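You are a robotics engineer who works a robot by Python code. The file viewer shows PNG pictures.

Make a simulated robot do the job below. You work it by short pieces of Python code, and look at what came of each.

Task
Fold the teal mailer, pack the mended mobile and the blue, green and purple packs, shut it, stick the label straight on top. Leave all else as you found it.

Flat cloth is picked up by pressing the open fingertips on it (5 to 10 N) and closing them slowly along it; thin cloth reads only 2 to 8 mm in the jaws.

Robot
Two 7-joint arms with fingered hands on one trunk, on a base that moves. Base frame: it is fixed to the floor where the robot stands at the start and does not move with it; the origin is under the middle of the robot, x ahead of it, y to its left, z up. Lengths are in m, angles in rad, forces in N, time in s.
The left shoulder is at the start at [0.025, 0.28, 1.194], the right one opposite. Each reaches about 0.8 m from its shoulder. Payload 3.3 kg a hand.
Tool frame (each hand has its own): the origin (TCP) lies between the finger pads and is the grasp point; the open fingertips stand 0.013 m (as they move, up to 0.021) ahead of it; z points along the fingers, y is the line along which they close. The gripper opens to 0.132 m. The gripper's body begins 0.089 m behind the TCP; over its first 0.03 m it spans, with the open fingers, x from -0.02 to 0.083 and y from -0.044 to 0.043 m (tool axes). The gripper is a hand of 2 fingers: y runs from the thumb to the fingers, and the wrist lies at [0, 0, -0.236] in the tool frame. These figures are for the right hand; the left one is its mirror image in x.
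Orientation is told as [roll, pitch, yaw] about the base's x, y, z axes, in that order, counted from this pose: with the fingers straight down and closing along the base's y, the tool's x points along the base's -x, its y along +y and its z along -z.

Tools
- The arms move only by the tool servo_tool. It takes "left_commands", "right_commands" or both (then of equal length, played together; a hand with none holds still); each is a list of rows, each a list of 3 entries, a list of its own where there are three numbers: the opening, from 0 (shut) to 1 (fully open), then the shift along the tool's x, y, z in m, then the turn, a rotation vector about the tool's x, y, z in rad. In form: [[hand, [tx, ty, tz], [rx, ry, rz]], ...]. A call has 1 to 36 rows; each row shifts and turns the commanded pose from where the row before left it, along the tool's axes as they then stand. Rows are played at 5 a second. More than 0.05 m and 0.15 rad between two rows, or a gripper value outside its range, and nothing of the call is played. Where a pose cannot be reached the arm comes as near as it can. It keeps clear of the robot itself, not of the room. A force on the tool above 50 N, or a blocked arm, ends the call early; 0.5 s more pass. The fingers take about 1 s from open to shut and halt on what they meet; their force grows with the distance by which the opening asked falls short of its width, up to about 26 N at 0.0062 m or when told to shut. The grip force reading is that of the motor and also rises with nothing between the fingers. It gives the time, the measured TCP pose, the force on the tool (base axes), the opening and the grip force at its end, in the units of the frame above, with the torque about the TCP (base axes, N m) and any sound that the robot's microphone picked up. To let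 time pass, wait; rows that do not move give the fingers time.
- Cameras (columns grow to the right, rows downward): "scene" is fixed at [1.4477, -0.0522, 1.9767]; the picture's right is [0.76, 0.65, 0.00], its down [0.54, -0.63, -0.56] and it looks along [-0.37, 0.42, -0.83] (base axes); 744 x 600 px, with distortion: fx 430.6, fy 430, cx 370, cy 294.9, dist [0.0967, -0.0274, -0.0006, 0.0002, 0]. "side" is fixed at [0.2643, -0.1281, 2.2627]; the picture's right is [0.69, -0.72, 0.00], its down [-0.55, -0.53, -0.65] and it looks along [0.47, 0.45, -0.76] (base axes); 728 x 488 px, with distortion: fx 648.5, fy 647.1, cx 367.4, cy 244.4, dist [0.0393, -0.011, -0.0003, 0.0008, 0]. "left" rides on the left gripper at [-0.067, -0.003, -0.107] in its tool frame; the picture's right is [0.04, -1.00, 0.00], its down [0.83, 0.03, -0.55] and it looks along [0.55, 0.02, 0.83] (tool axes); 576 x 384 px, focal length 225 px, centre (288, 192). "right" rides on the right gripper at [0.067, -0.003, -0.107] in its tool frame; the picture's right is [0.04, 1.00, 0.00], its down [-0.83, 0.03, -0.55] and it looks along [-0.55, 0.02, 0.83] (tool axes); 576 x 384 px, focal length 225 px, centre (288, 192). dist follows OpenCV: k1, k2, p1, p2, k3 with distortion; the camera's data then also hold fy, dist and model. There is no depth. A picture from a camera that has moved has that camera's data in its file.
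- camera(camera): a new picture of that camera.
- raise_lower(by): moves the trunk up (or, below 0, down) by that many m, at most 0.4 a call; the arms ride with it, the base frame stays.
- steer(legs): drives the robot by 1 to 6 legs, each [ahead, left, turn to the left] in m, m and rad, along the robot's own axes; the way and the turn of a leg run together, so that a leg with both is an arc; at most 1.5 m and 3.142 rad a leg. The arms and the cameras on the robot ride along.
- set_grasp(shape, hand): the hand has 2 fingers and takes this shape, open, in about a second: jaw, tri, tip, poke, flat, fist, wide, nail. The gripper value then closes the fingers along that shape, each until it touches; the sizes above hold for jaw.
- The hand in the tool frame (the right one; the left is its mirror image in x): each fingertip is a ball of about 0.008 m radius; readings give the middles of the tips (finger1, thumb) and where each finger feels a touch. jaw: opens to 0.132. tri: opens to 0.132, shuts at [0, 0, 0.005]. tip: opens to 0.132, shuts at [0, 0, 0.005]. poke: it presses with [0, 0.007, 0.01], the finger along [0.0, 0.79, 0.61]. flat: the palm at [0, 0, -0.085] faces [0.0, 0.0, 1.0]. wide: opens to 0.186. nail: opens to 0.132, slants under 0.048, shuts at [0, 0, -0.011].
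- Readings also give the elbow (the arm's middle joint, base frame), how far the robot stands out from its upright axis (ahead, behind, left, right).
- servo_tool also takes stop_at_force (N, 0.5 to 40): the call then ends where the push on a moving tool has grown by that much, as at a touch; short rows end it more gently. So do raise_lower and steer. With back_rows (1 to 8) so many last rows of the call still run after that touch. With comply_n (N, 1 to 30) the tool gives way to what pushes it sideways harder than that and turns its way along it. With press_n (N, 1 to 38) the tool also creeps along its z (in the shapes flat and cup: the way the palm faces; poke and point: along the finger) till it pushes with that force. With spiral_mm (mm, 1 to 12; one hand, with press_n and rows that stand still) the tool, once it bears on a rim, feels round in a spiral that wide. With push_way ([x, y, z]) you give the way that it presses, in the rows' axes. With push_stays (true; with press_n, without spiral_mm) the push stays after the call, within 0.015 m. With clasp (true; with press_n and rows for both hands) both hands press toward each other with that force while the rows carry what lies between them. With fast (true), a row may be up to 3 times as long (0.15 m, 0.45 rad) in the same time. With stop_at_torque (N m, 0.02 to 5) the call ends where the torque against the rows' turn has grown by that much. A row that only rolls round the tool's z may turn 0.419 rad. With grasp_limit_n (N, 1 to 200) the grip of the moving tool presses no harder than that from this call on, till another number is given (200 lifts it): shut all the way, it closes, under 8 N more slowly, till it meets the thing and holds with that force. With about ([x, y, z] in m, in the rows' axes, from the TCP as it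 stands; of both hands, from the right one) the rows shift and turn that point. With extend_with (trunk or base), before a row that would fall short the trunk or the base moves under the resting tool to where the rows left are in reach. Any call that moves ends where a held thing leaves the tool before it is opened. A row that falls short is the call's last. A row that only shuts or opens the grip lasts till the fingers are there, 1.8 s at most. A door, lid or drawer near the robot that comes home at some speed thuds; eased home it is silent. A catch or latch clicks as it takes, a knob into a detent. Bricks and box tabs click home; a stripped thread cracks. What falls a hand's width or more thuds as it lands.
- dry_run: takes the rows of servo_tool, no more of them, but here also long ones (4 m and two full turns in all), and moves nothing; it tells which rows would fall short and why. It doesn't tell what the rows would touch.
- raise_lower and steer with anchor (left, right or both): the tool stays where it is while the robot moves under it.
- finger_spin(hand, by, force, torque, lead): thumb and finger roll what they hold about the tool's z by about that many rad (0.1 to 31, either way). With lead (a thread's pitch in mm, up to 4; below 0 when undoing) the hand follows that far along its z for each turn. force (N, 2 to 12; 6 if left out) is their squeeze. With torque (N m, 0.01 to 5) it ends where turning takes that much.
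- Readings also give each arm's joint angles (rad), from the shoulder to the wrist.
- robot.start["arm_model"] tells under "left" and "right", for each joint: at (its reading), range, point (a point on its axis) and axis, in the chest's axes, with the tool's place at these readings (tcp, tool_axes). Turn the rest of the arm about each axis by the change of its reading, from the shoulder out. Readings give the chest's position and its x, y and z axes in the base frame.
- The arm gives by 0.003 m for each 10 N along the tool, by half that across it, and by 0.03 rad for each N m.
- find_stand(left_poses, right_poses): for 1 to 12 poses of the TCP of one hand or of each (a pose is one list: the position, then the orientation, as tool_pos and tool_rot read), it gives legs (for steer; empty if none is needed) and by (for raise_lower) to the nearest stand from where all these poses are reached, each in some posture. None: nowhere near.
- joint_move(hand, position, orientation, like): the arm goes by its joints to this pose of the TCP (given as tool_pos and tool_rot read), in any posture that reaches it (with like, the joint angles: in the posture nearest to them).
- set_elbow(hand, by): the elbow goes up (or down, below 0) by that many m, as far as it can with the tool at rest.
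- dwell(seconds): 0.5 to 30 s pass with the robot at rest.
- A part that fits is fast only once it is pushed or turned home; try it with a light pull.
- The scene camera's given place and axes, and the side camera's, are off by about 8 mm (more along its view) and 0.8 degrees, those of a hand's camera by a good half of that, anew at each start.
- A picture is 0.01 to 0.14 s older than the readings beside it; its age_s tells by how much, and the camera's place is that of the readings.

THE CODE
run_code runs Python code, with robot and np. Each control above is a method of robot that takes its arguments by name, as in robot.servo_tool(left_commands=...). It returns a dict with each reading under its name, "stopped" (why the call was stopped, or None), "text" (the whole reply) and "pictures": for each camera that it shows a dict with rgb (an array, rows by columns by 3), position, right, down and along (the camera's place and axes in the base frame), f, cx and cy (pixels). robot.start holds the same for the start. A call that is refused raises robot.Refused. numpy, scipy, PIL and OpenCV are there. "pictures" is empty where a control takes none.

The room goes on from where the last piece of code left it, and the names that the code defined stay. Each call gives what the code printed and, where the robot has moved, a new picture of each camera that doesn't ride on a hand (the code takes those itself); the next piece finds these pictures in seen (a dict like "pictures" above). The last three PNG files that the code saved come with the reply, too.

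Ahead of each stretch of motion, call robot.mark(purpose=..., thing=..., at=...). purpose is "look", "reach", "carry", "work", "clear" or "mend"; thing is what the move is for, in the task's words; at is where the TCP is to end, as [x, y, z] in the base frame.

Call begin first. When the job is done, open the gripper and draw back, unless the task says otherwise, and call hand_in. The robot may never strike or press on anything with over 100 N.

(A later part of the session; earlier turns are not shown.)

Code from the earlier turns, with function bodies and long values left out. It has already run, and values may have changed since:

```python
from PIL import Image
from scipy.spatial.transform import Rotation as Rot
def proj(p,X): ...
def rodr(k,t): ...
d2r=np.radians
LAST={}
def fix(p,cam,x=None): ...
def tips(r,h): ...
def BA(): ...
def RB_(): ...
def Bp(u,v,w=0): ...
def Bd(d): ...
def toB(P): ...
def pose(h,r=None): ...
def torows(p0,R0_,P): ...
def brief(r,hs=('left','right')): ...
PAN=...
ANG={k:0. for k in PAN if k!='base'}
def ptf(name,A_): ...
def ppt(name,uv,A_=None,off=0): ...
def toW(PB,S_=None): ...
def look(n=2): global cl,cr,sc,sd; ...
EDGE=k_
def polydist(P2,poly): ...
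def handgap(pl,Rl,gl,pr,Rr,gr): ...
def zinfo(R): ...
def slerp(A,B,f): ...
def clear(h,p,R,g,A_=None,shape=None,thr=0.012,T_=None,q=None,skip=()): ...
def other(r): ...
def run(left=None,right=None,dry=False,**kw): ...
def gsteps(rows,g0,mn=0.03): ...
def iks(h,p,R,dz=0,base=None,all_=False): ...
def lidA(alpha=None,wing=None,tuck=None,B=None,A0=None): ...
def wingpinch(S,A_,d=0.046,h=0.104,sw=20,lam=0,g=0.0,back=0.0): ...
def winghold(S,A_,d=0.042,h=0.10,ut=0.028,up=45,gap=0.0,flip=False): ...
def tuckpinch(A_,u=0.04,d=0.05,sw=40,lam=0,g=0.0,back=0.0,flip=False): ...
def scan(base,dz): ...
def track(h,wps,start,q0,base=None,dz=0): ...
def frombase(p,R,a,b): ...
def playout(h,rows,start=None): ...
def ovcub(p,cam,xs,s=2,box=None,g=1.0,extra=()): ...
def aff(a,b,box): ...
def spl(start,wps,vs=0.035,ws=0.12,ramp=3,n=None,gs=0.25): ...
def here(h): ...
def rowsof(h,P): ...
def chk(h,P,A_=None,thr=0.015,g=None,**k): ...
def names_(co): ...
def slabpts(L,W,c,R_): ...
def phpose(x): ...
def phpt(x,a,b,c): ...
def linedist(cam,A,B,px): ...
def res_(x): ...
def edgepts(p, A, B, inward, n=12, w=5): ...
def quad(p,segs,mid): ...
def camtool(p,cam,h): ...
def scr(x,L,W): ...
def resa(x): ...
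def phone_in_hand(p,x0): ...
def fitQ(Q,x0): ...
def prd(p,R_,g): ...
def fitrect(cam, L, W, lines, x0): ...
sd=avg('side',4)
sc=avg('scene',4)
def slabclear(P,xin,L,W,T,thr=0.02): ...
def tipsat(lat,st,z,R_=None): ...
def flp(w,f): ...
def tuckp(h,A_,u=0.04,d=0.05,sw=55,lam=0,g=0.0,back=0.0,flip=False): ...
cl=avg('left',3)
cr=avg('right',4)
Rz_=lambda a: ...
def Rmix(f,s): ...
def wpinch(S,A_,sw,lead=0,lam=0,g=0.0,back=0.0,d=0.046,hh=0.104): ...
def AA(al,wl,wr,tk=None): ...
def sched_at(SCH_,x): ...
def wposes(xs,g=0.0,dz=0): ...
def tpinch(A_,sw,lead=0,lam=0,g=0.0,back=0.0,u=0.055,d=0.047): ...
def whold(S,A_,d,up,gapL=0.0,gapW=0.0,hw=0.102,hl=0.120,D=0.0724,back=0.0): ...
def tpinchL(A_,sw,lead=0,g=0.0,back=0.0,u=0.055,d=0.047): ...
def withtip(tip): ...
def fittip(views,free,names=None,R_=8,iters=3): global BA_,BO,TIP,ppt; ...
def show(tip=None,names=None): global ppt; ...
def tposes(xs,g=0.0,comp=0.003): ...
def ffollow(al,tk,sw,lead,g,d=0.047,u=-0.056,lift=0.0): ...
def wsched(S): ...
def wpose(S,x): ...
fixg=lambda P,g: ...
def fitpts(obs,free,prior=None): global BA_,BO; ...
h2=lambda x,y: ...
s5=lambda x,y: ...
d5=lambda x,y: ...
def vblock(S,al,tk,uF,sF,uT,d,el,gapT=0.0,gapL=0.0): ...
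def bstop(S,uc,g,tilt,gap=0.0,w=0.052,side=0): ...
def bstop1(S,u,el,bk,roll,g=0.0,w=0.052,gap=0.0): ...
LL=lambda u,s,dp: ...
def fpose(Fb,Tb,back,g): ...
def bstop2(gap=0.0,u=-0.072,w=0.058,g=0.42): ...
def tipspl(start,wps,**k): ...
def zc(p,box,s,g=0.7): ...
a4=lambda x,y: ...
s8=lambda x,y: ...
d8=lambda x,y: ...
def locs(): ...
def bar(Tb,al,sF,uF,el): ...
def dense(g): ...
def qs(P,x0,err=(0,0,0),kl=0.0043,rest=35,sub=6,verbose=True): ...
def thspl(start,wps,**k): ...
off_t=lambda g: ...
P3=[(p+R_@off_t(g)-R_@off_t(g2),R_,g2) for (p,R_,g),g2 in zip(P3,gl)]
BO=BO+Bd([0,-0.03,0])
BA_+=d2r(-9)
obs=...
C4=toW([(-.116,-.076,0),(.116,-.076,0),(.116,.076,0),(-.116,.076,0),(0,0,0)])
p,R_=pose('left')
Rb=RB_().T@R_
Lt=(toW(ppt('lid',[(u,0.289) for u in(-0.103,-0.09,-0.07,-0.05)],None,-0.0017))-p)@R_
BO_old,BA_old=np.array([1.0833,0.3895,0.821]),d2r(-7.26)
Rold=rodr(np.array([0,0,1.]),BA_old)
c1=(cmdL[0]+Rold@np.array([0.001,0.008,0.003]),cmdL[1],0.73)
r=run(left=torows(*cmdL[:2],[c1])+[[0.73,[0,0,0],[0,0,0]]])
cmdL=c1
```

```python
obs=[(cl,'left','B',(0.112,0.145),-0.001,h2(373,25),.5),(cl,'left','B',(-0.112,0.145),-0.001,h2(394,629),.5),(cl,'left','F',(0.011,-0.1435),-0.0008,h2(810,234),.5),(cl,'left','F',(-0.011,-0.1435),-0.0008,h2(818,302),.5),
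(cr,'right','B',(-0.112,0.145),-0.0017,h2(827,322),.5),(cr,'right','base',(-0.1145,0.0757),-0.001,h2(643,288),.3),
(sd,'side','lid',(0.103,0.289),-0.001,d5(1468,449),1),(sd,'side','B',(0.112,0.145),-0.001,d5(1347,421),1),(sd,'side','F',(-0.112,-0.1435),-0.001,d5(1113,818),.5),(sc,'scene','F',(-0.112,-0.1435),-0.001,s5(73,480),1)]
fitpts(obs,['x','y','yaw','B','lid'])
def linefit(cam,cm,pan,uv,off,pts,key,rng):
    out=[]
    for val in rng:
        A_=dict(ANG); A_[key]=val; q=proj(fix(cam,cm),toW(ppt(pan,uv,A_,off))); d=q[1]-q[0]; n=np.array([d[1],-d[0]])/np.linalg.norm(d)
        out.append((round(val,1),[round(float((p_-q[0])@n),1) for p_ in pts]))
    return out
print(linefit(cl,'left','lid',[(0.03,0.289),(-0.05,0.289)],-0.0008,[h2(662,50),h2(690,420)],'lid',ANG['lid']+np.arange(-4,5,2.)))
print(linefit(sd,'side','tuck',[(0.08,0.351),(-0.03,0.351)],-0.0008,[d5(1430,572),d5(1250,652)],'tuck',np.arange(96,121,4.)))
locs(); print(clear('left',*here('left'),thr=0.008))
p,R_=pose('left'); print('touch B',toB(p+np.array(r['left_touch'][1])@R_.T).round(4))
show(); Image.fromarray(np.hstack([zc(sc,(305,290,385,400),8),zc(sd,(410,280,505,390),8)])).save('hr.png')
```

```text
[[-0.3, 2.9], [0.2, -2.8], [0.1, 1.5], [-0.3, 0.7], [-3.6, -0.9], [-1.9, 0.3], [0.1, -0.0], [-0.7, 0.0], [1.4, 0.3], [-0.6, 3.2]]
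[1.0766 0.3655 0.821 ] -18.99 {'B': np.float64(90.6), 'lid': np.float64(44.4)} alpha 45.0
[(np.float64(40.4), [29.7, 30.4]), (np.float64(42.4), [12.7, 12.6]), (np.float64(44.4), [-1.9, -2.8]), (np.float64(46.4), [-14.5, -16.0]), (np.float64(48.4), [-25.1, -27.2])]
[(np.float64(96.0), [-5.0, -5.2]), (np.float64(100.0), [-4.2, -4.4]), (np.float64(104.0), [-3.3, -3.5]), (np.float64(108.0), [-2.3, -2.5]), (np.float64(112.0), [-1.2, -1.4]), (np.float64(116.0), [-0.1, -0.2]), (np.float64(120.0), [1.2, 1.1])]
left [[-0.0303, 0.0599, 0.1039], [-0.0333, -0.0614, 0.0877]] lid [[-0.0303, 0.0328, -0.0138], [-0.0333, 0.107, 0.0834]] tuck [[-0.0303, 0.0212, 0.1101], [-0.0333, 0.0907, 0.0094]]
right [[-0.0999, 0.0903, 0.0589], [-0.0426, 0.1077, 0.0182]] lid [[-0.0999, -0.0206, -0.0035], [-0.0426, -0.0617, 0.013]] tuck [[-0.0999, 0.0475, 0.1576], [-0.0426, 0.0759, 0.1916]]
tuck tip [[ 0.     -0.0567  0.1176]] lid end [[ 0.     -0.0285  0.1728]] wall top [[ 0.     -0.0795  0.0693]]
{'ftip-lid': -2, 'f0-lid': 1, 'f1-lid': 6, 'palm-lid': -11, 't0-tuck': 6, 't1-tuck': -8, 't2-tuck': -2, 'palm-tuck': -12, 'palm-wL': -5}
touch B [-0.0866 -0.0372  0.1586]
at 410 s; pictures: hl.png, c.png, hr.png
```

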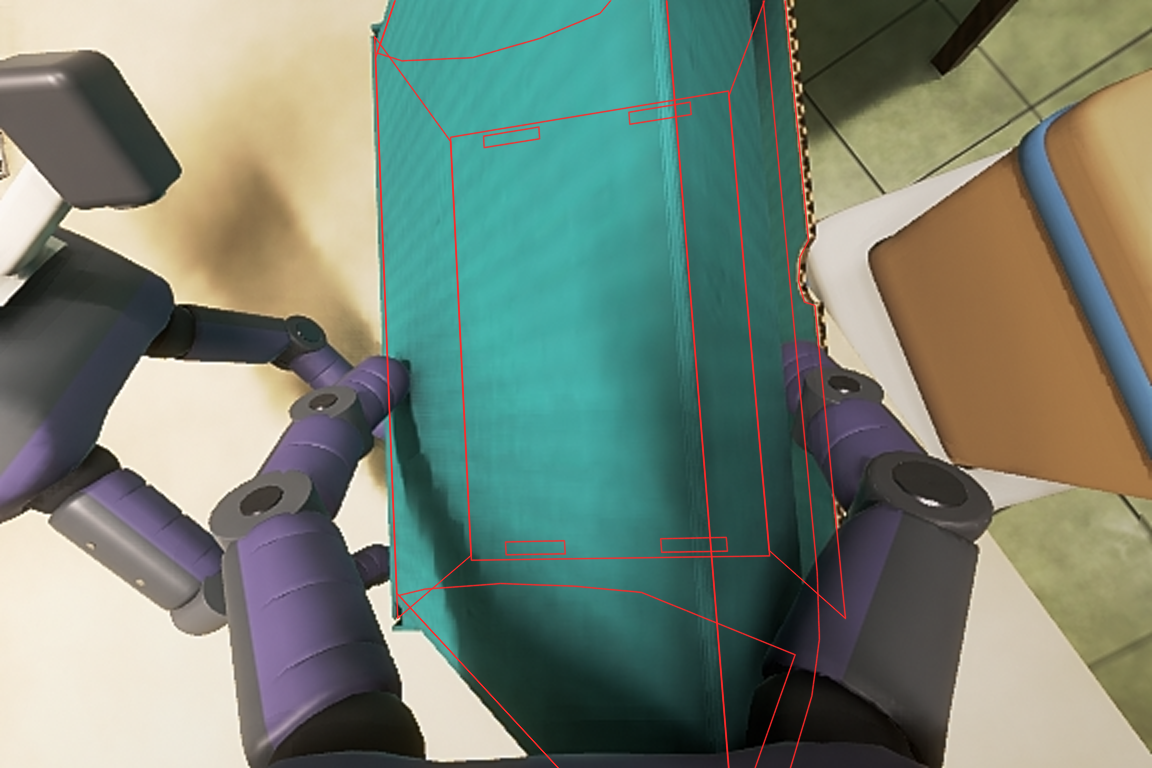

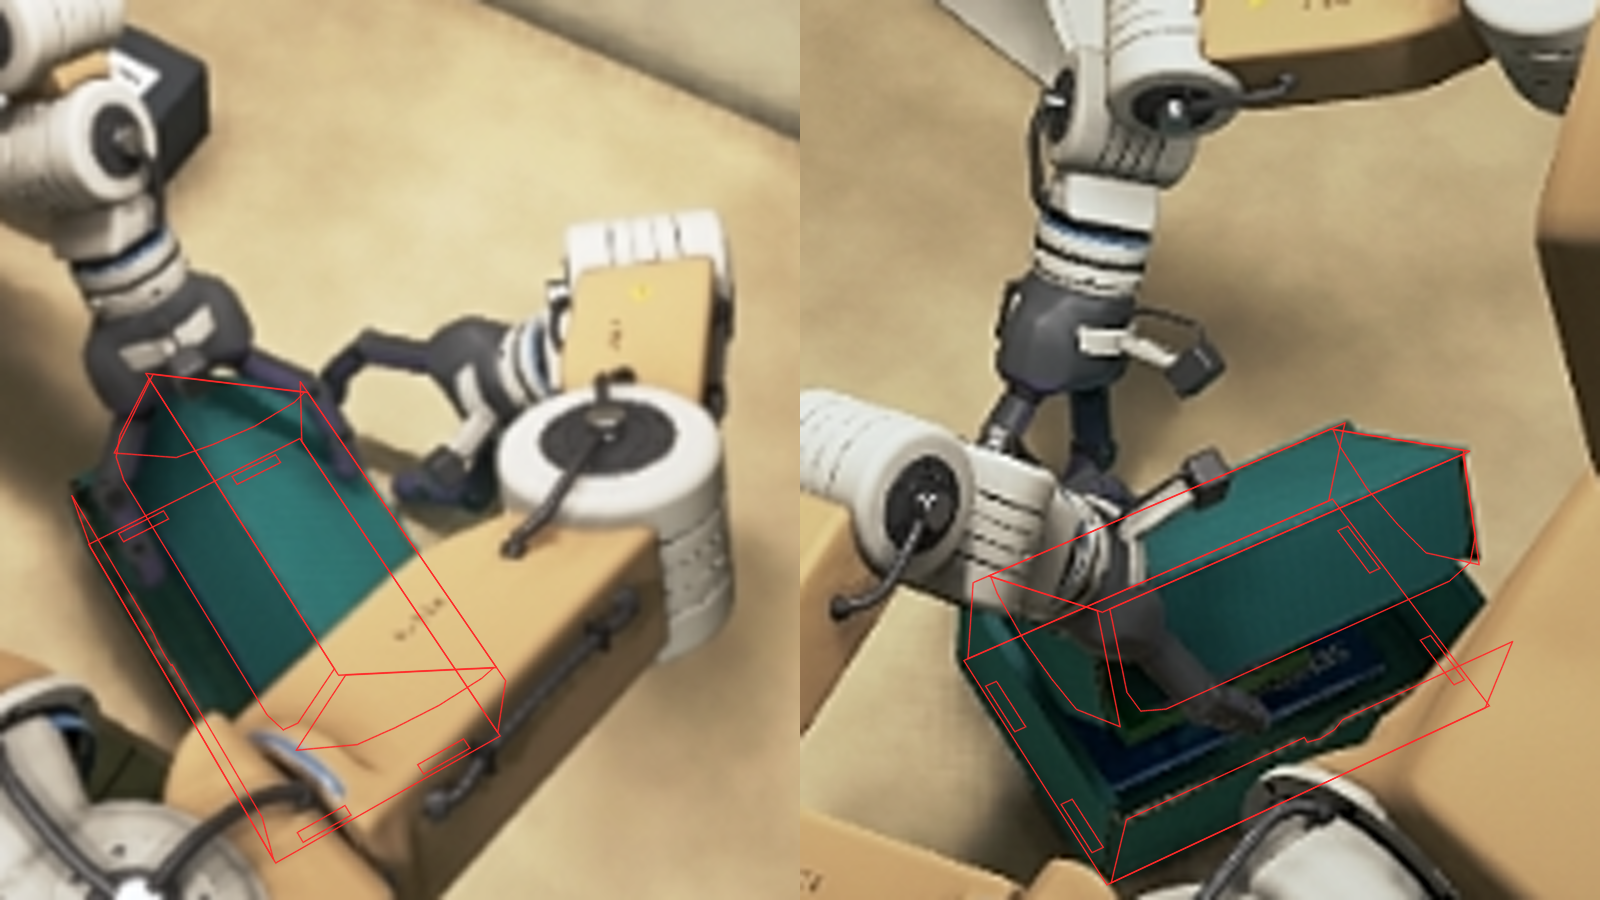

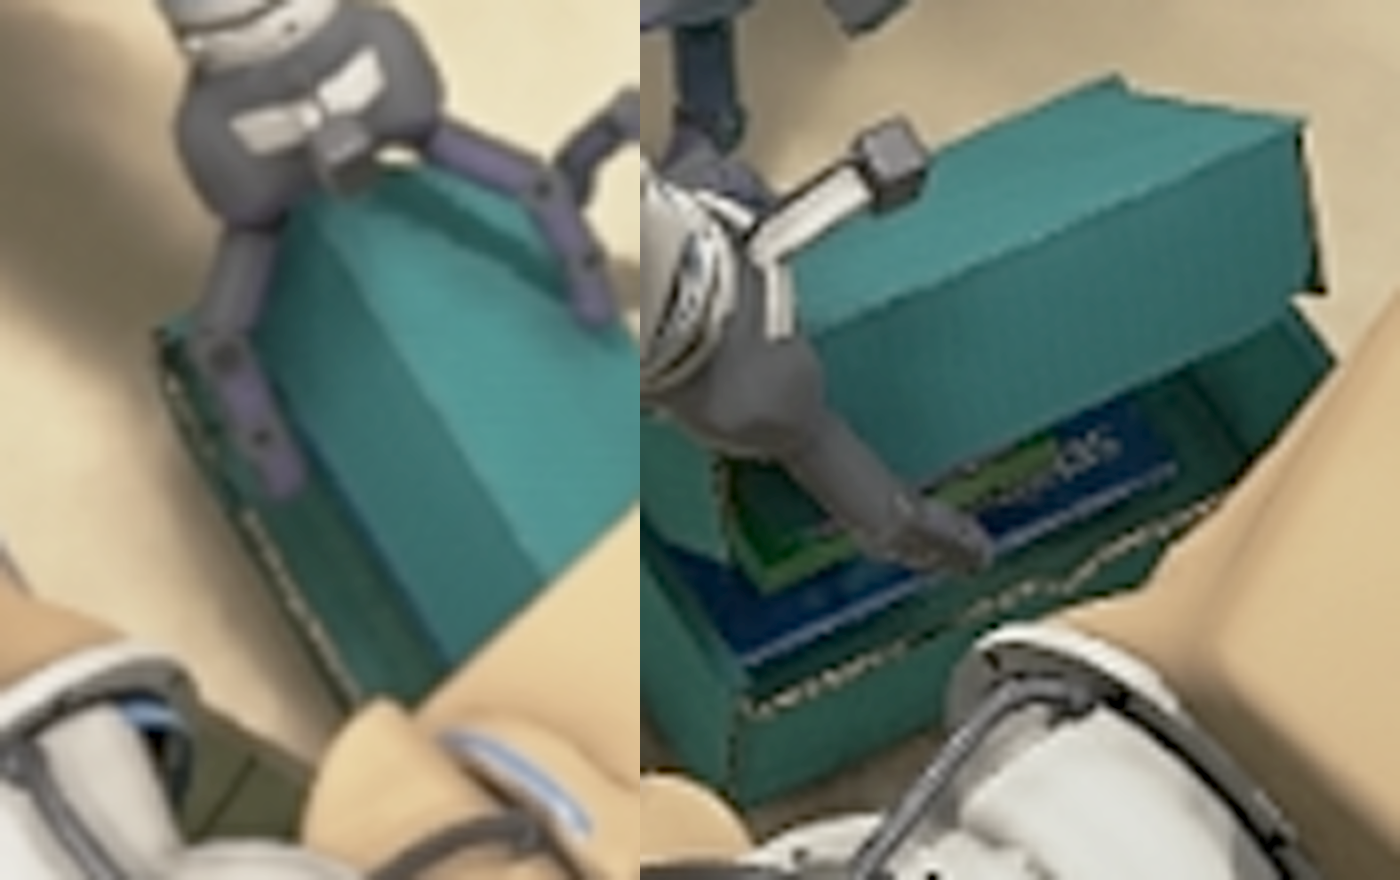

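```python
ANG['tuck']=114; ANG1=dict(ANG); ANG1['B']=90.5
def rpress(al,u,s,e,roll,alo=None,gap=0.0,g=0.0):
    """shut right tips on the lid; hand from the right, e above the lid's plane; orientation as for lid angle alo"""
    A_=AA(al,90,90,105); Ro,_=ptf('lid',AA(al if alo is None else alo,90,90,105)); n=-Ro[:,2]; sl=Ro[:,1]
    z=-(np.array([1.,0,0])*np.cos(d2r(e))+n*np.sin(d2r(e))); R_=np.c_[np.cross(sl,z),sl,z]@rodr(np.array([0,0,1.]),d2r(roll))
    Rl_,tl_=ptf('lid',A_); c=ppt('lid',(u,0.145+s),A_,-0.0100-gap)[0]; lift=abs((R_[:,1]*(0.0085+0.066*g))@Rl_[:,2])
    return Bp(*(c-Rl_[:,2]*lift-R_[:,2]*0.005)),RB_()@R_,g
pR,RR=pose('right')
for u in(-0.04,-0.025):
  for e in(40,55):
    for roll in(0,35,70,110,180):
        w=rpress(45,u,0.108,e,roll); w2=rpress(18,u,0.108,e,roll,alo=36)
        print(u,e,roll,zinfo(w[1]),'rot',round(np.degrees(Rot.from_matrix(RR.T@w[1]).magnitude())),iks('right',w[0],w[1]),iks('right',w2[0],w2[1])[0],handgap(*here('left'),*w),{k:v for k,v in clear('right',*w,ANG,thr=0.006).items() if 'tip' not in k})
```

```text
-0.04 40 0 az -149 tilt 62 rot 57 ('m0.64', [1.07, 0.67, -1.35, 1.69, -0.82, 0.47, 0.06]) m0.67 ('f1', 't1', 17) {'f0-lid': 3, 't0-lid': 3}
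-0.04 40 35 az -149 tilt 62 rot 31 ('m0.60', [1.05, 0.66, -1.3, 1.68, -0.87, 0.47, 0.65]) m0.65 ('cam', 'f2', 19) {'t0-lid': 1, 't1-lid': 4}
-0.04 40 70 az -149 tilt 62 rot 33 ('m0.73', [1.14, 0.68, -1.45, 1.7, -0.74, 0.51, 1.32]) m0.61 ('f2', 'ftip', 18) {'t0-lid': 0, 't1-lid': 0, 't2-lid': 5}
-0.04 40 110 az -149 tilt 62 rot 65 ('m0.63', [1.08, 0.66, -1.34, 1.68, -0.84, 0.48, 1.98]) m0.67 ('f2', 'f0', 14) {'t0-lid': 0, 't1-lid': 0, 't2-lid': 5}
-0.04 40 180 az -149 tilt 62 rot 131 ('m0.23', [1.53, 0.62, -2.15, 1.75, -0.1, 0.57, -2.77]) m0.08 ('f1', 'f1', 17) {'f0-lid': 3, 't0-lid': 3}
-0.04 55 0 az -134 tilt 54 rot 55 ('m0.58', [1.38, 0.48, -1.65, 1.51, -0.89, 0.66, 0.1]) m0.61 ('f1', 't1', 14) {'f0-lid': 4, 't0-lid': 4}
-0.04 55 35 az -134 tilt 54 rot 25 ('m0.56', [1.38, 0.48, -1.64, 1.5, -0.91, 0.67, 0.7]) m0.57 ('cam', 'f2', 15) {'t0-lid': 3}
-0.04 55 70 az -134 tilt 54 rot 25 ('m0.62', [1.41, 0.48, -1.7, 1.51, -0.84, 0.69, 1.34]) m0.54 ('f2', 'f1', 16) {'t0-lid': 2, 't1-lid': 6}
-0.04 55 110 az -134 tilt 54 rot 60 ('m0.57', [1.39, 0.48, -1.65, 1.5, -0.9, 0.67, 2.01]) m0.60 ('f2', 'f1', 9) {'t0-lid': 2, 't1-lid': 6}
-0.04 55 180 az -134 tilt 54 rot 128 ('m0.28', [1.65, 0.42, -2.19, 1.58, -0.27, 0.77, -2.72]) m0.19 ('f1', 'f1', 14) {'f0-lid': 4, 't0-lid': 4}
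-0.025 40 0 az -149 tilt 62 rot 57 ('m0.64', [1.07, 0.71, -1.35, 1.72, -0.82, 0.49, 0.05]) m0.64 ('f1', 't1', 27) {'f0-lid': 3, 't0-lid': 3}
-0.025 40 35 az -149 tilt 62 rot 31 ('m0.59', [1.05, 0.7, -1.3, 1.71, -0.87, 0.49, 0.64]) m0.65 ('cam', 'f1', 28) {'t0-lid': 1, 't1-lid': 4}
-0.025 40 70 az -149 tilt 62 rot 33 ('m0.72', [1.14, 0.72, -1.46, 1.72, -0.74, 0.52, 1.31]) m0.61 ('f2', 'ftip', 30) {'t0-lid': 0, 't1-lid': 0, 't2-lid': 5}
-0.025 40 110 az -149 tilt 62 rot 65 ('m0.62', [1.07, 0.71, -1.34, 1.71, -0.84, 0.5, 1.97]) m0.64 ('f2', 'f0', 26) {'t0-lid': 0, 't1-lid': 0, 't2-lid': 5}
-0.025 40 180 az -149 tilt 62 rot 131 ('m0.21', [1.54, 0.66, -2.17, 1.77, -0.1, 0.59, -2.79]) m0.07 ('f1', 'f1', 27) {'f0-lid': 3, 't0-lid': 3}
-0.025 55 0 az -134 tilt 54 rot 55 ('m0.58', [1.38, 0.53, -1.66, 1.54, -0.89, 0.67, 0.09]) m0.61 ('f1', 't1', 25) {'f0-lid': 4, 't0-lid': 4}
-0.025 55 35 az -134 tilt 54 rot 25 ('m0.56', [1.38, 0.52, -1.64, 1.53, -0.91, 0.67, 0.69]) m0.57 ('cam', 'f2', 22) {'t0-lid': 3}
-0.025 55 70 az -134 tilt 54 rot 25 ('m0.62', [1.42, 0.52, -1.7, 1.54, -0.85, 0.69, 1.33]) m0.54 ('f2', 'f1', 29) {'t0-lid': 2, 't1-lid': 6}
-0.025 55 110 az -134 tilt 54 rot 60 ('m0.57', [1.39, 0.52, -1.65, 1.53, -0.9, 0.68, 2.0]) m0.60 ('f2', 'f1', 21) {'t0-lid': 2, 't1-lid': 6}
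-0.025 55 180 az -134 tilt 54 rot 128 ('m0.25', [1.67, 0.47, -2.2, 1.62, -0.27, 0.77, -2.75]) m0.16 ('f1', 'f1', 25) {'f0-lid': 4, 't0-lid': 4}
at 410 s; pictures: none, as the robot has not moved
```

```python
RP=lambda al,gap=0.0,alo=None,s=0.110: rpress(al,-0.030,s,52,15,alo=alo,gap=gap)
wr=RP(45,0.002); pR,RR=pose('right'); print(toB(pR).round(3),toB(wr[0]).round(3),zinfo(wr[1]))
WR=[(Bp(-0.005,0.135,0.075),slerp(RR,wr[1],0.25),0.3),(Bp(0.035,0.105,0.150),slerp(RR,wr[1],0.7),0.1),(Bp(0.008,0.045,0.182),wr[1],0.0),RP(45,0.008),wr]
PR=spl(here('right'),WR,vs=0.028,ws=0.12); print(len(PR))
for i,w in enumerate(PR): print(i,toB(w[0]).round(3),round(w[2],2),handgap(*here('left'),*w),clear('right',*w,ANG,thr=0.01))
track('right',WR,pose('right'),LAST['right_joint angles'])
rowsR=gsteps(rowsof('right',PR),0.42); _=robot.dry_run(right_commands=rowsR); print(_['text'])
```

```text
[-0.069  0.101  0.042] [-0.027  0.008  0.161] az -137 tilt 56
14
0 [-0.062  0.106  0.044] 0.41 ('ftip', 'cam', 45) {}
1 [-0.048  0.116  0.048] 0.39 ('f1', 'f2', 54) {}
2 [-0.027  0.126  0.058] 0.36 ('ftip', 'f1', 52) {}
3 [-0.008  0.134  0.072] 0.31 ('ftip', 'ftip', 53) {}
4 [0.007 0.134 0.092] 0.25 ('ftip', 'ftip', 54) {}
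5 [0.019 0.127 0.114] 0.19 ('ftip', 'ftip', 57) {}
6 [0.029 0.116 0.135] 0.14 ('ftip', 'ftip', 64) {}
7 [0.036 0.101 0.154] 0.09 ('f0', 'ftip', 73) {}
8 [0.03  0.081 0.169] 0.04 ('ftip', 'ttip', 69) {}
9 [0.019 0.06  0.179] 0.01 ('f1', 'ttip', 60) {}
10 [0.003 0.04  0.182] 0.0 ('f1', 'ttip', 49) {}
11 [-0.016  0.025  0.175] 0.0 ('cam', 'f1', 31) {}
12 [-0.026  0.014  0.167] 0.0 ('cam', 'f1', 21) {'ttip-lid': 10}
13 [-0.027  0.008  0.161] 0.0 ('cam', 'f2', 19) {'ftip-lid': 4, 'f0-lid': 9, 'ttip-lid': 1, 't0-lid': 5}
maxerr 0.0 minmargin 0.45 end [1.44, 0.56, -1.79, 1.61, -0.68, 0.68, 0.45] maxstep 0.11
every row is in reach
right fingertips at the last pose, as now bent (base frame): [[1.037, 0.362, 1.008], [1.064, 0.396, 0.951]]
at 410 s; pictures: scene, side
```

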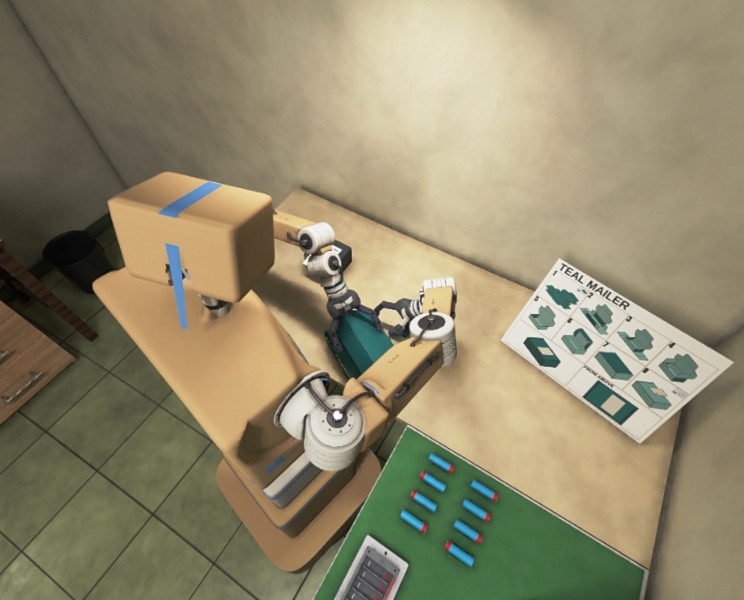

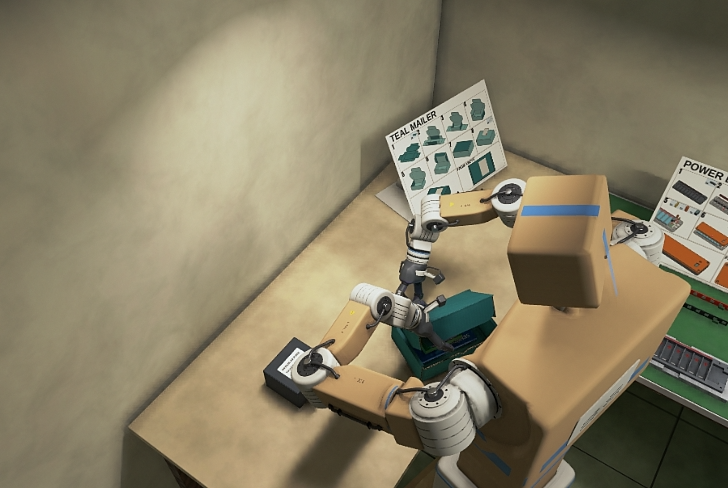

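```python
WR=[(Bp(-0.018,0.120,0.082),slerp(RR,wr[1],0.25),0.28),(Bp(0.012,0.088,0.150),slerp(RR,wr[1],0.7),0.08),(Bp(-0.002,0.038,0.177),wr[1],0.0),RP(45,0.008),wr]
PR=spl(here('right'),WR,vs=0.026,ws=0.12); print(len(PR),min(handgap(*here('left'),*w)[2] for w in PR[:-2])); chk('right',PR,ANG,thr=0.008)
robot.mark(purpose='reach',thing="teal mailer's lid",at=wr[0].tolist())
r=run(right=gsteps(rowsof('right',PR),0.42))
cmdR=wr
print(r.get('left_touch'),r.get('right_touch'),other(r)); brief(r,['left'])
V=look(3); locs(); show()
```

```text
12 32
11 [-0.027  0.008  0.161] {'ftip-lid': 4, 'ttip-lid': 1, 't0-lid': 5}
t 412.4 stopped: None {'left_touch': [[0.0032, 0.05, 0.0081], [0.0035, -0.0261, -0.0809]], "right joints allow a turn about the tool's z of": [2.793, -3.84]}
  right tcpB [-0.0264  0.0059  0.1609] zB [-0.62 -0.55 -0.55] F_B [-0.6  1.5 -0.3] gap 0.0001 gf 15.9 tipsB [[-0.0299, -0.0002, 0.1626], [-0.0275, 0.0065, 0.155]] q [1.45, 0.58, -1.8, 1.65, -0.65, 0.66, 0.46]
[[0.0032, 0.05, 0.0081], [0.0035, -0.0261, -0.0809]] None []
t 412.4 stopped: None {'left_touch': [[0.0032, 0.05, 0.0081], [0.0035, -0.0261, -0.0809]], "right joints allow a turn about the tool's z of": [2.793, -3.84]}
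  left tcpB [-0.0347 -0.0032  0.0998] zB [ 0.6   0.1  -0.79] F_B [-1.  -3.9  3.6] gap 0.0932 gf 0.2 tipsB [[-0.0307, 0.0531, 0.1036], [-0.0329, -0.058, 0.089]] q [1.08, 0.3, -1.35, 1.78, -1.07, -0.24, 2.47]
left [[-0.0307, 0.0531, 0.1036], [-0.0329, -0.058, 0.089]] lid [[-0.0307, 0.0373, -0.0088], [-0.0329, 0.1055, 0.0801]] tuck [[-0.0307, 0.0353, 0.101], [-0.0329, 0.0888, 0.0026]]
right [[-0.0299, -0.0002, 0.1626], [-0.0275, 0.0065, 0.155]] lid [[-0.0299, 0.1168, -0.0128], [-0.0275, 0.1066, -0.0121]] tuck [[-0.0299, -0.0006, 0.0301], [-0.0275, 0.0041, 0.0391]]
tuck tip [[ 0.     -0.0507  0.115 ]] lid end [[ 0.     -0.0285  0.1728]] wall top [[ 0.     -0.0795  0.0693]]
at 412 s; pictures: scene, side, hl.png, hr.png, c.png
```

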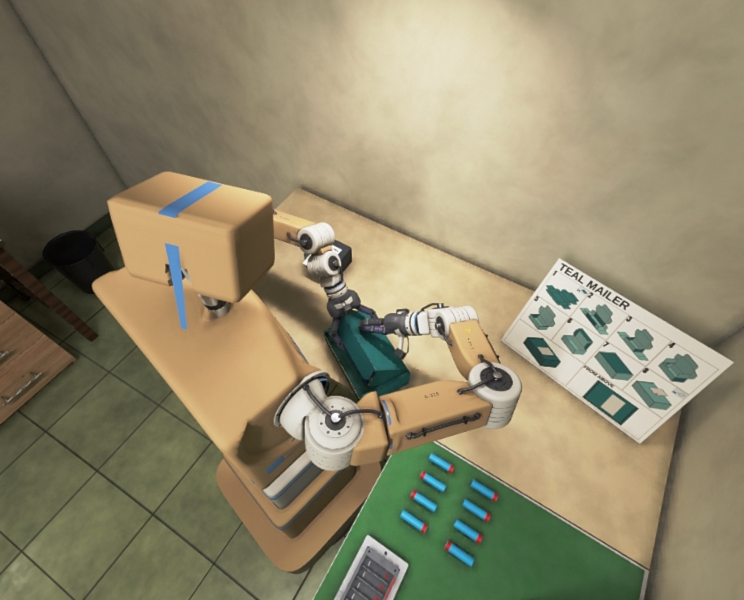

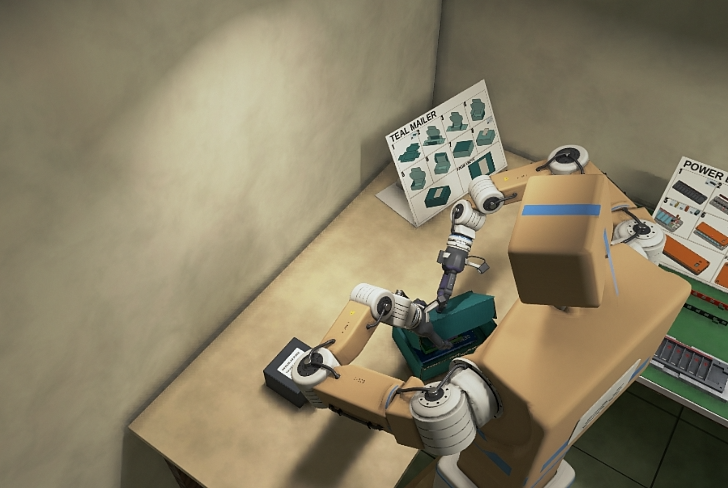

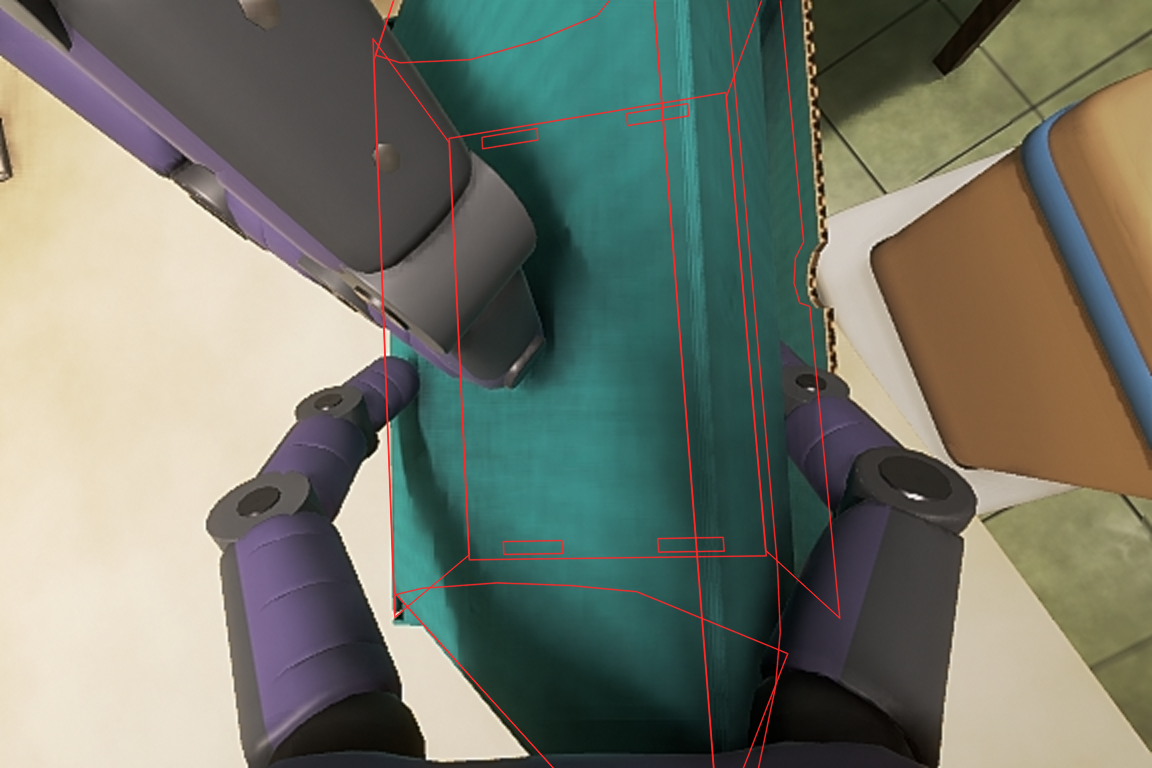

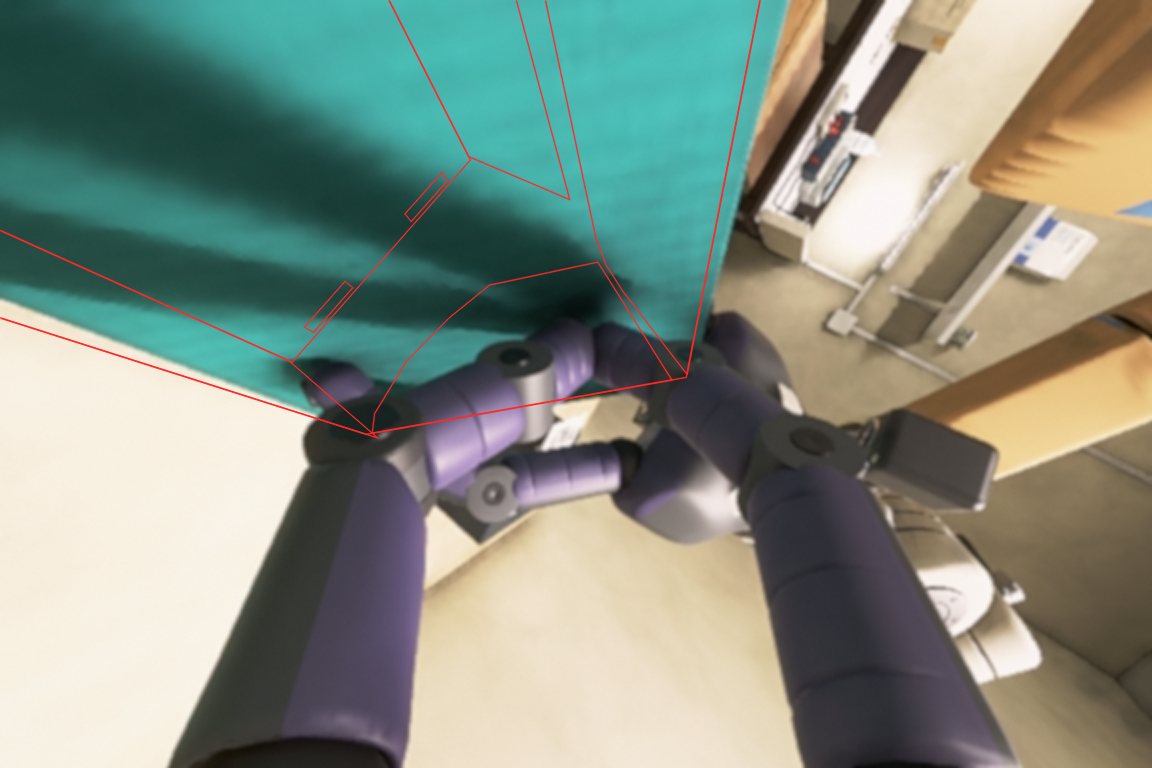

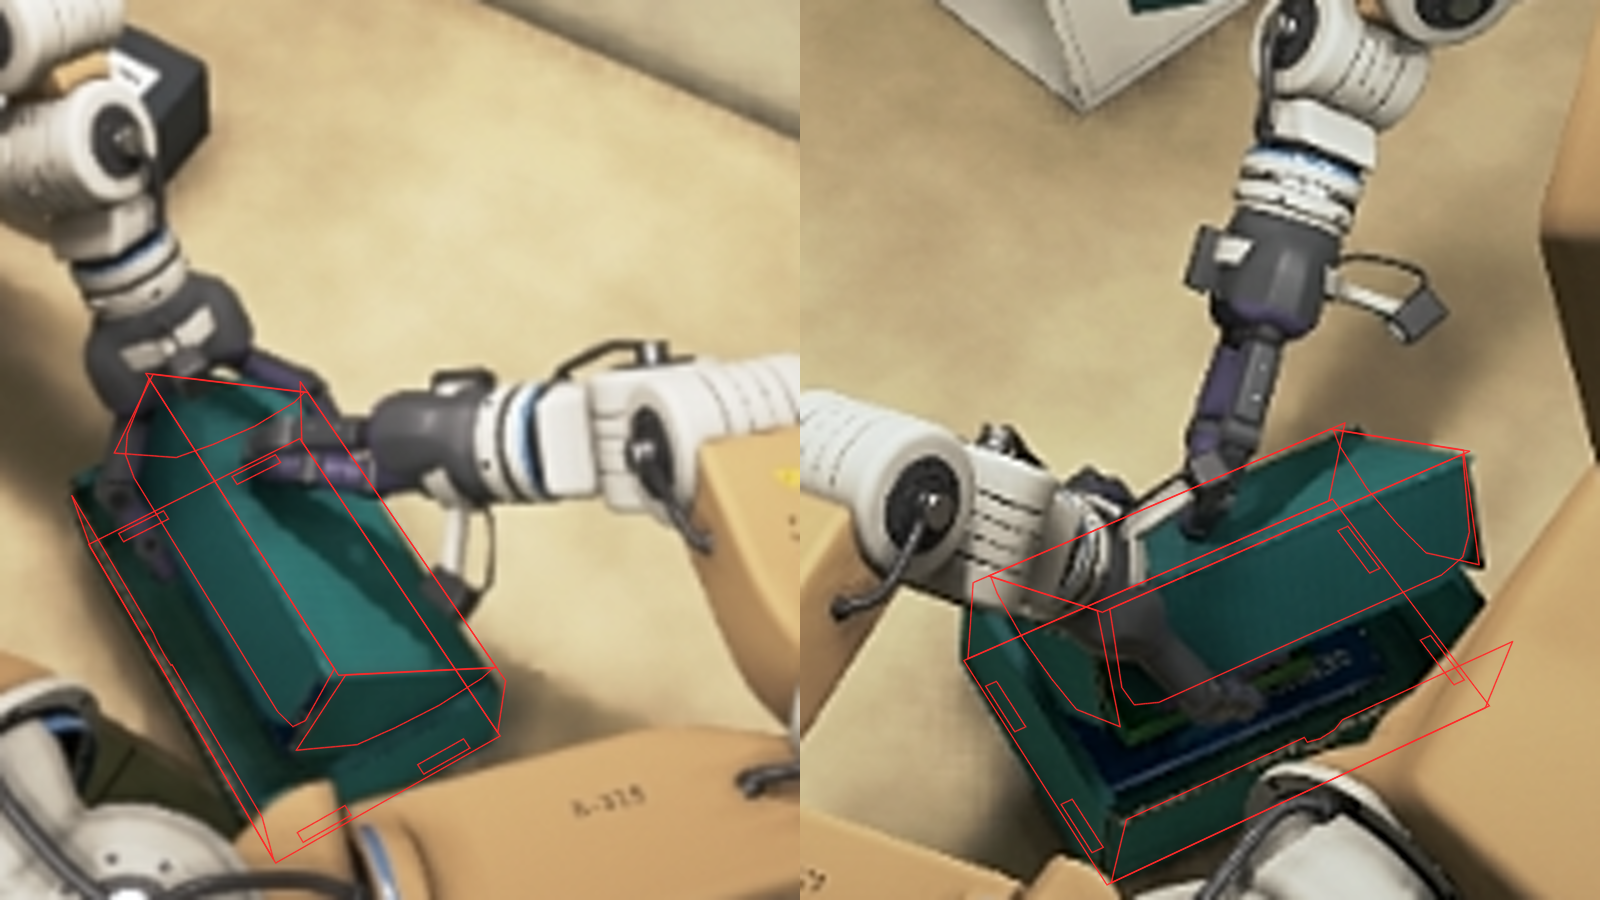

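```python
obs=[(cl,'left','B',(0.112,0.145),-0.001,h2(388,18),.3),(cl,'left','B',(-0.112,0.145),-0.001,h2(394,625),.3),(cl,'left','F',(0.011,-0.1435),-0.0008,h2(824,241),.5),(cl,'left','F',(-0.011,-0.1435),-0.0008,h2(829,310),.5),
(sd,'side','lid',(0.103,0.289),-0.001,d5(1473,455),1),(sd,'side','B',(0.112,0.145),-0.001,d5(1358,425),1),(sd,'side','F',(-0.112,-0.1435),-0.001,d5(1114,820),.5),(sc,'scene','F',(-0.112,-0.1435),-0.001,s5(73,480),.5),(sc,'scene','lid',(0.103,0.289),-0.001,s5(325,678),1),(sc,'scene','B',(0.112,0.145),-0.001,s5(497,688),.5)]
fitpts(obs,['x','y','yaw','lid']); ANG1=dict(ANG)
print(linefit(cl,'left','lid',[(0.03,0.289),(-0.05,0.289)],-0.0008,[h2(686,50),h2(703,420)],'lid',ANG['lid']+np.arange(-2,3,1.)))
locs()
pL,RL=pose('left'); gL=0.73; Tb0=toB(tips(LAST,'left'))[1]
def lpose(v,w,rho,u=None):
    R_=RB_()@rodr(np.array([1.,0,0]),d2r(rho))@RB_().T@RL; return Bp(Tb0[0] if u is None else u,v,w)-R_@off_t(gL)-(pL+RL@np.array(LAST_ft)-pL-RL@off_t(gL)),R_,gL
LAST_ft=LAST['left_fingertips'][1]
SC=[(38,Tb0[1]-0.006,0.087,3),(30,-0.071,0.085,5),(24,-0.076,0.084,5),(18,-0.080,0.084,5)]
for al,v,w,rho in SC:
    wl=lpose(v,w,rho); w2=RP(al,alo=45-(45-al)*0.6)
    best=None
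    for tk in np.arange(90,125,0.5):
        C,rad,nm=dense(gL); Cb=toB(wl[0]+C@wl[1].T); Rp,tp=ptf('tuck',AA(al,90,90,tk)); L=(Cb-tp)@Rp
        poly=np.array(PAN['tuck'][2]).copy(); poly[:,1]=np.minimum(poly[:,1],0.351)
        d=np.hypot(polydist(L[:,:2],poly),L[:,2]+0.00085)-0.00085-rad
        if d.min()>-0.001 and best is None: best=(tk,nm[d.argmin()],ppt('tuck',(0,0.351),AA(al,90,90,tk),-0.0017)[0].round(4))
    print(al,best,{k:v for k,v in clear('left',*wl,AA(al,90,90,best[0] if best else 110),thr=0.008).items() if 'tuck' not in k or k[0]=='p' or k[:2]=='t2'},handgap(*wl,*w2),iks('left',wl[0],wl[1])[0],iks('right',w2[0],w2[1])[0],{k:v for k,v in clear('right',*w2,AA(al,90,90,105),thr=0.008).items()})
```

```text
[[0.3, 1.4], [0.2, -2.6], [-0.3, 0.9], [-0.5, -0.1], [0.7, 0.2], [-0.2, 1.1], [1.1, 0.5], [-0.7, 1.5], [0.6, -0.1], [-0.0, 0.3]]
[1.0757 0.3605 0.821 ] -20.8 {'lid': np.float64(43.4)} alpha 46.0
[(np.float64(41.4), [17.7, 18.2]), (np.float64(42.4), [9.8, 9.9]), (np.float64(43.4), [2.4, 2.2]), (np.float64(44.4), [-4.4, -5.0]), (np.float64(45.4), [-10.7, -11.6])]
left [[-0.0332, 0.0571, 0.1036], [-0.032, -0.054, 0.089]] lid [[-0.0332, 0.0347, -0.011], [-0.032, 0.1013, 0.0791]] tuck [[-0.0332, 0.0344, 0.1043], [-0.032, 0.0897, 0.0068]]
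right [[-0.0308, 0.0038, 0.1626], [-0.0286, 0.0106, 0.155]] lid [[-0.0308, 0.1142, -0.0136], [-0.0286, 0.104, -0.0132]] tuck [[-0.0308, -0.0003, 0.0328], [-0.0286, 0.0042, 0.0419]]
tuck tip [[ 0.     -0.0499  0.1172]] lid end [[ 0.     -0.0267  0.1746]] wall top [[ 0.     -0.0795  0.0693]]
38 (np.float64(115.5), 't0.10', array([ 0.    , -0.0553,  0.0995])) {'ftip-lid': 4, 'f0-lid': 7, 't2-lid': 4, 'palm-lid': -2, 't2-tuck': 2, 'palm-tuck': -2, 'palm-wL': 4} ('cam', 'f2', 19) m0.51 m0.59 {'ftip-lid': 3, 'ttip-lid': -1, 't0-lid': 3}
30 (np.float64(109.0), 't0.0', array([ 0.    , -0.0649,  0.0825])) {'ttip-F': 7, 'ftip-lid': 5} ('f1', 't1', 21) m0.51 m0.60 {'ftip-lid': 4, 'ttip-lid': -1, 't0-lid': 3}
24 (np.float64(102.5), 't0.0', array([ 0.    , -0.0723,  0.0692])) {'ttip-F': 4, 'ftip-lid': 7} ('f0', 't1', 20) m0.50 m0.62 {'ftip-lid': 4, 'ttip-lid': -1, 't0-lid': 2, 't1-lid': 8}
18 (np.float64(94.0), 't0.0', array([ 0.    , -0.0803,  0.0557])) {'ttip-F': 4} ('ftip', 't1', 19) m0.50 m0.58 {'ftip-lid': 5, 'ttip-lid': -1, 't0-lid': 2, 't1-lid': 7}
at 412 s; pictures: none, as the robot has not moved
```

```python
RPa=lambda al: RP(al,alo=45-(45-al)*0.6)
wl0=(pL,RL,gL)
als=[44.5,42,39,36,33,31]; 
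PRr=[RPa(a) for a in als]
PLr=[lpose(np.interp(-a,[-45,-38,-30],[Tb0[1],Tb0[1]-0.006,-0.070]),np.interp(-a,[-45,-38,-30],[0.089,0.087,0.085]),np.interp(-a,[-45,-38,-30],[0,3,5])) for a in als]
robot.mark(purpose='work',thing="teal mailer's lid and tuck flap",at=PRr[-1][0].tolist())
r=run(left=torows(pL,RL,PLr),right=torows(*cmdR[:2],PRr),stop_at_force=8)
cmdR=PRr[-1]; cmdLp=PLr[-1]
print(r.get('left_touch'),r.get('right_touch'),other(r))
V=look(3); ANG.update(AA(32,90,90,109)); locs(); show()
```

```text
t 414.1 stopped: stopped in row 6 (left hand): the held thing left the tool; the commanded pose is now the measured one {'left_touch': [None, [-0.0014, -0.0523, -0.009]], "left joints allow a turn about the tool's z of": [5.934, -0.698], "right joints allow a turn about the tool's z of": [2.618, -3.665], 'stopped in row 6 (left hand)': 'the held thing left the tool; the commanded pose is now the measured one'}
  left tcpB [-0.036  -0.0083  0.0987] zB [ 0.6   0.16 -0.78] F_B [ 0.2 -0.9  0.2] gap 0.0977 gf 0.2 tipsB [[-0.0328, 0.0483, 0.1053], [-0.0322, -0.0648, 0.0837]] q [1.04, 0.34, -1.36, 1.87, -1.03, -0.32, 2.45]
  right tcpB [-0.0262 -0.005   0.1495] zB [-0.62 -0.5  -0.61] F_B [0.4 0.5 1.3] gap 0.0001 gf 15.4 tipsB [[-0.0312, -0.0115, 0.1503], [-0.0274, -0.0038, 0.1437]] q [1.42, 0.64, -1.79, 1.81, -0.62, 0.46, 0.47]
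[None, [-0.0014, -0.0523, -0.009]] None ['stopped in row 6 (left hand): the held thing left the tool; the commanded pose is now the measured one']
left [[-0.0328, 0.0483, 0.1053], [-0.0322, -0.0648, 0.0837]] lid [[-0.0328, 0.0394, -0.0159], [-0.0322, 0.1238, 0.0624]] tuck [[-0.0328, 0.0191, 0.1041], [-0.0322, 0.0656, -0.0012]]
right [[-0.0312, -0.0115, 0.1503], [-0.0274, -0.0038, 0.1437]] lid [[-0.0312, 0.1139, -0.0223], [-0.0274, 0.1039, -0.0208]] tuck [[-0.0312, -0.0113, 0.0357], [-0.0274, -0.0066, 0.0447]]
tuck tip [[ 0.     -0.0628  0.0869]] lid end [[ 0.     -0.0488  0.1473]] wall top [[ 0.     -0.0795  0.0693]]
at 414 s; pictures: scene, side, hl.png, hr.png, c.png
```

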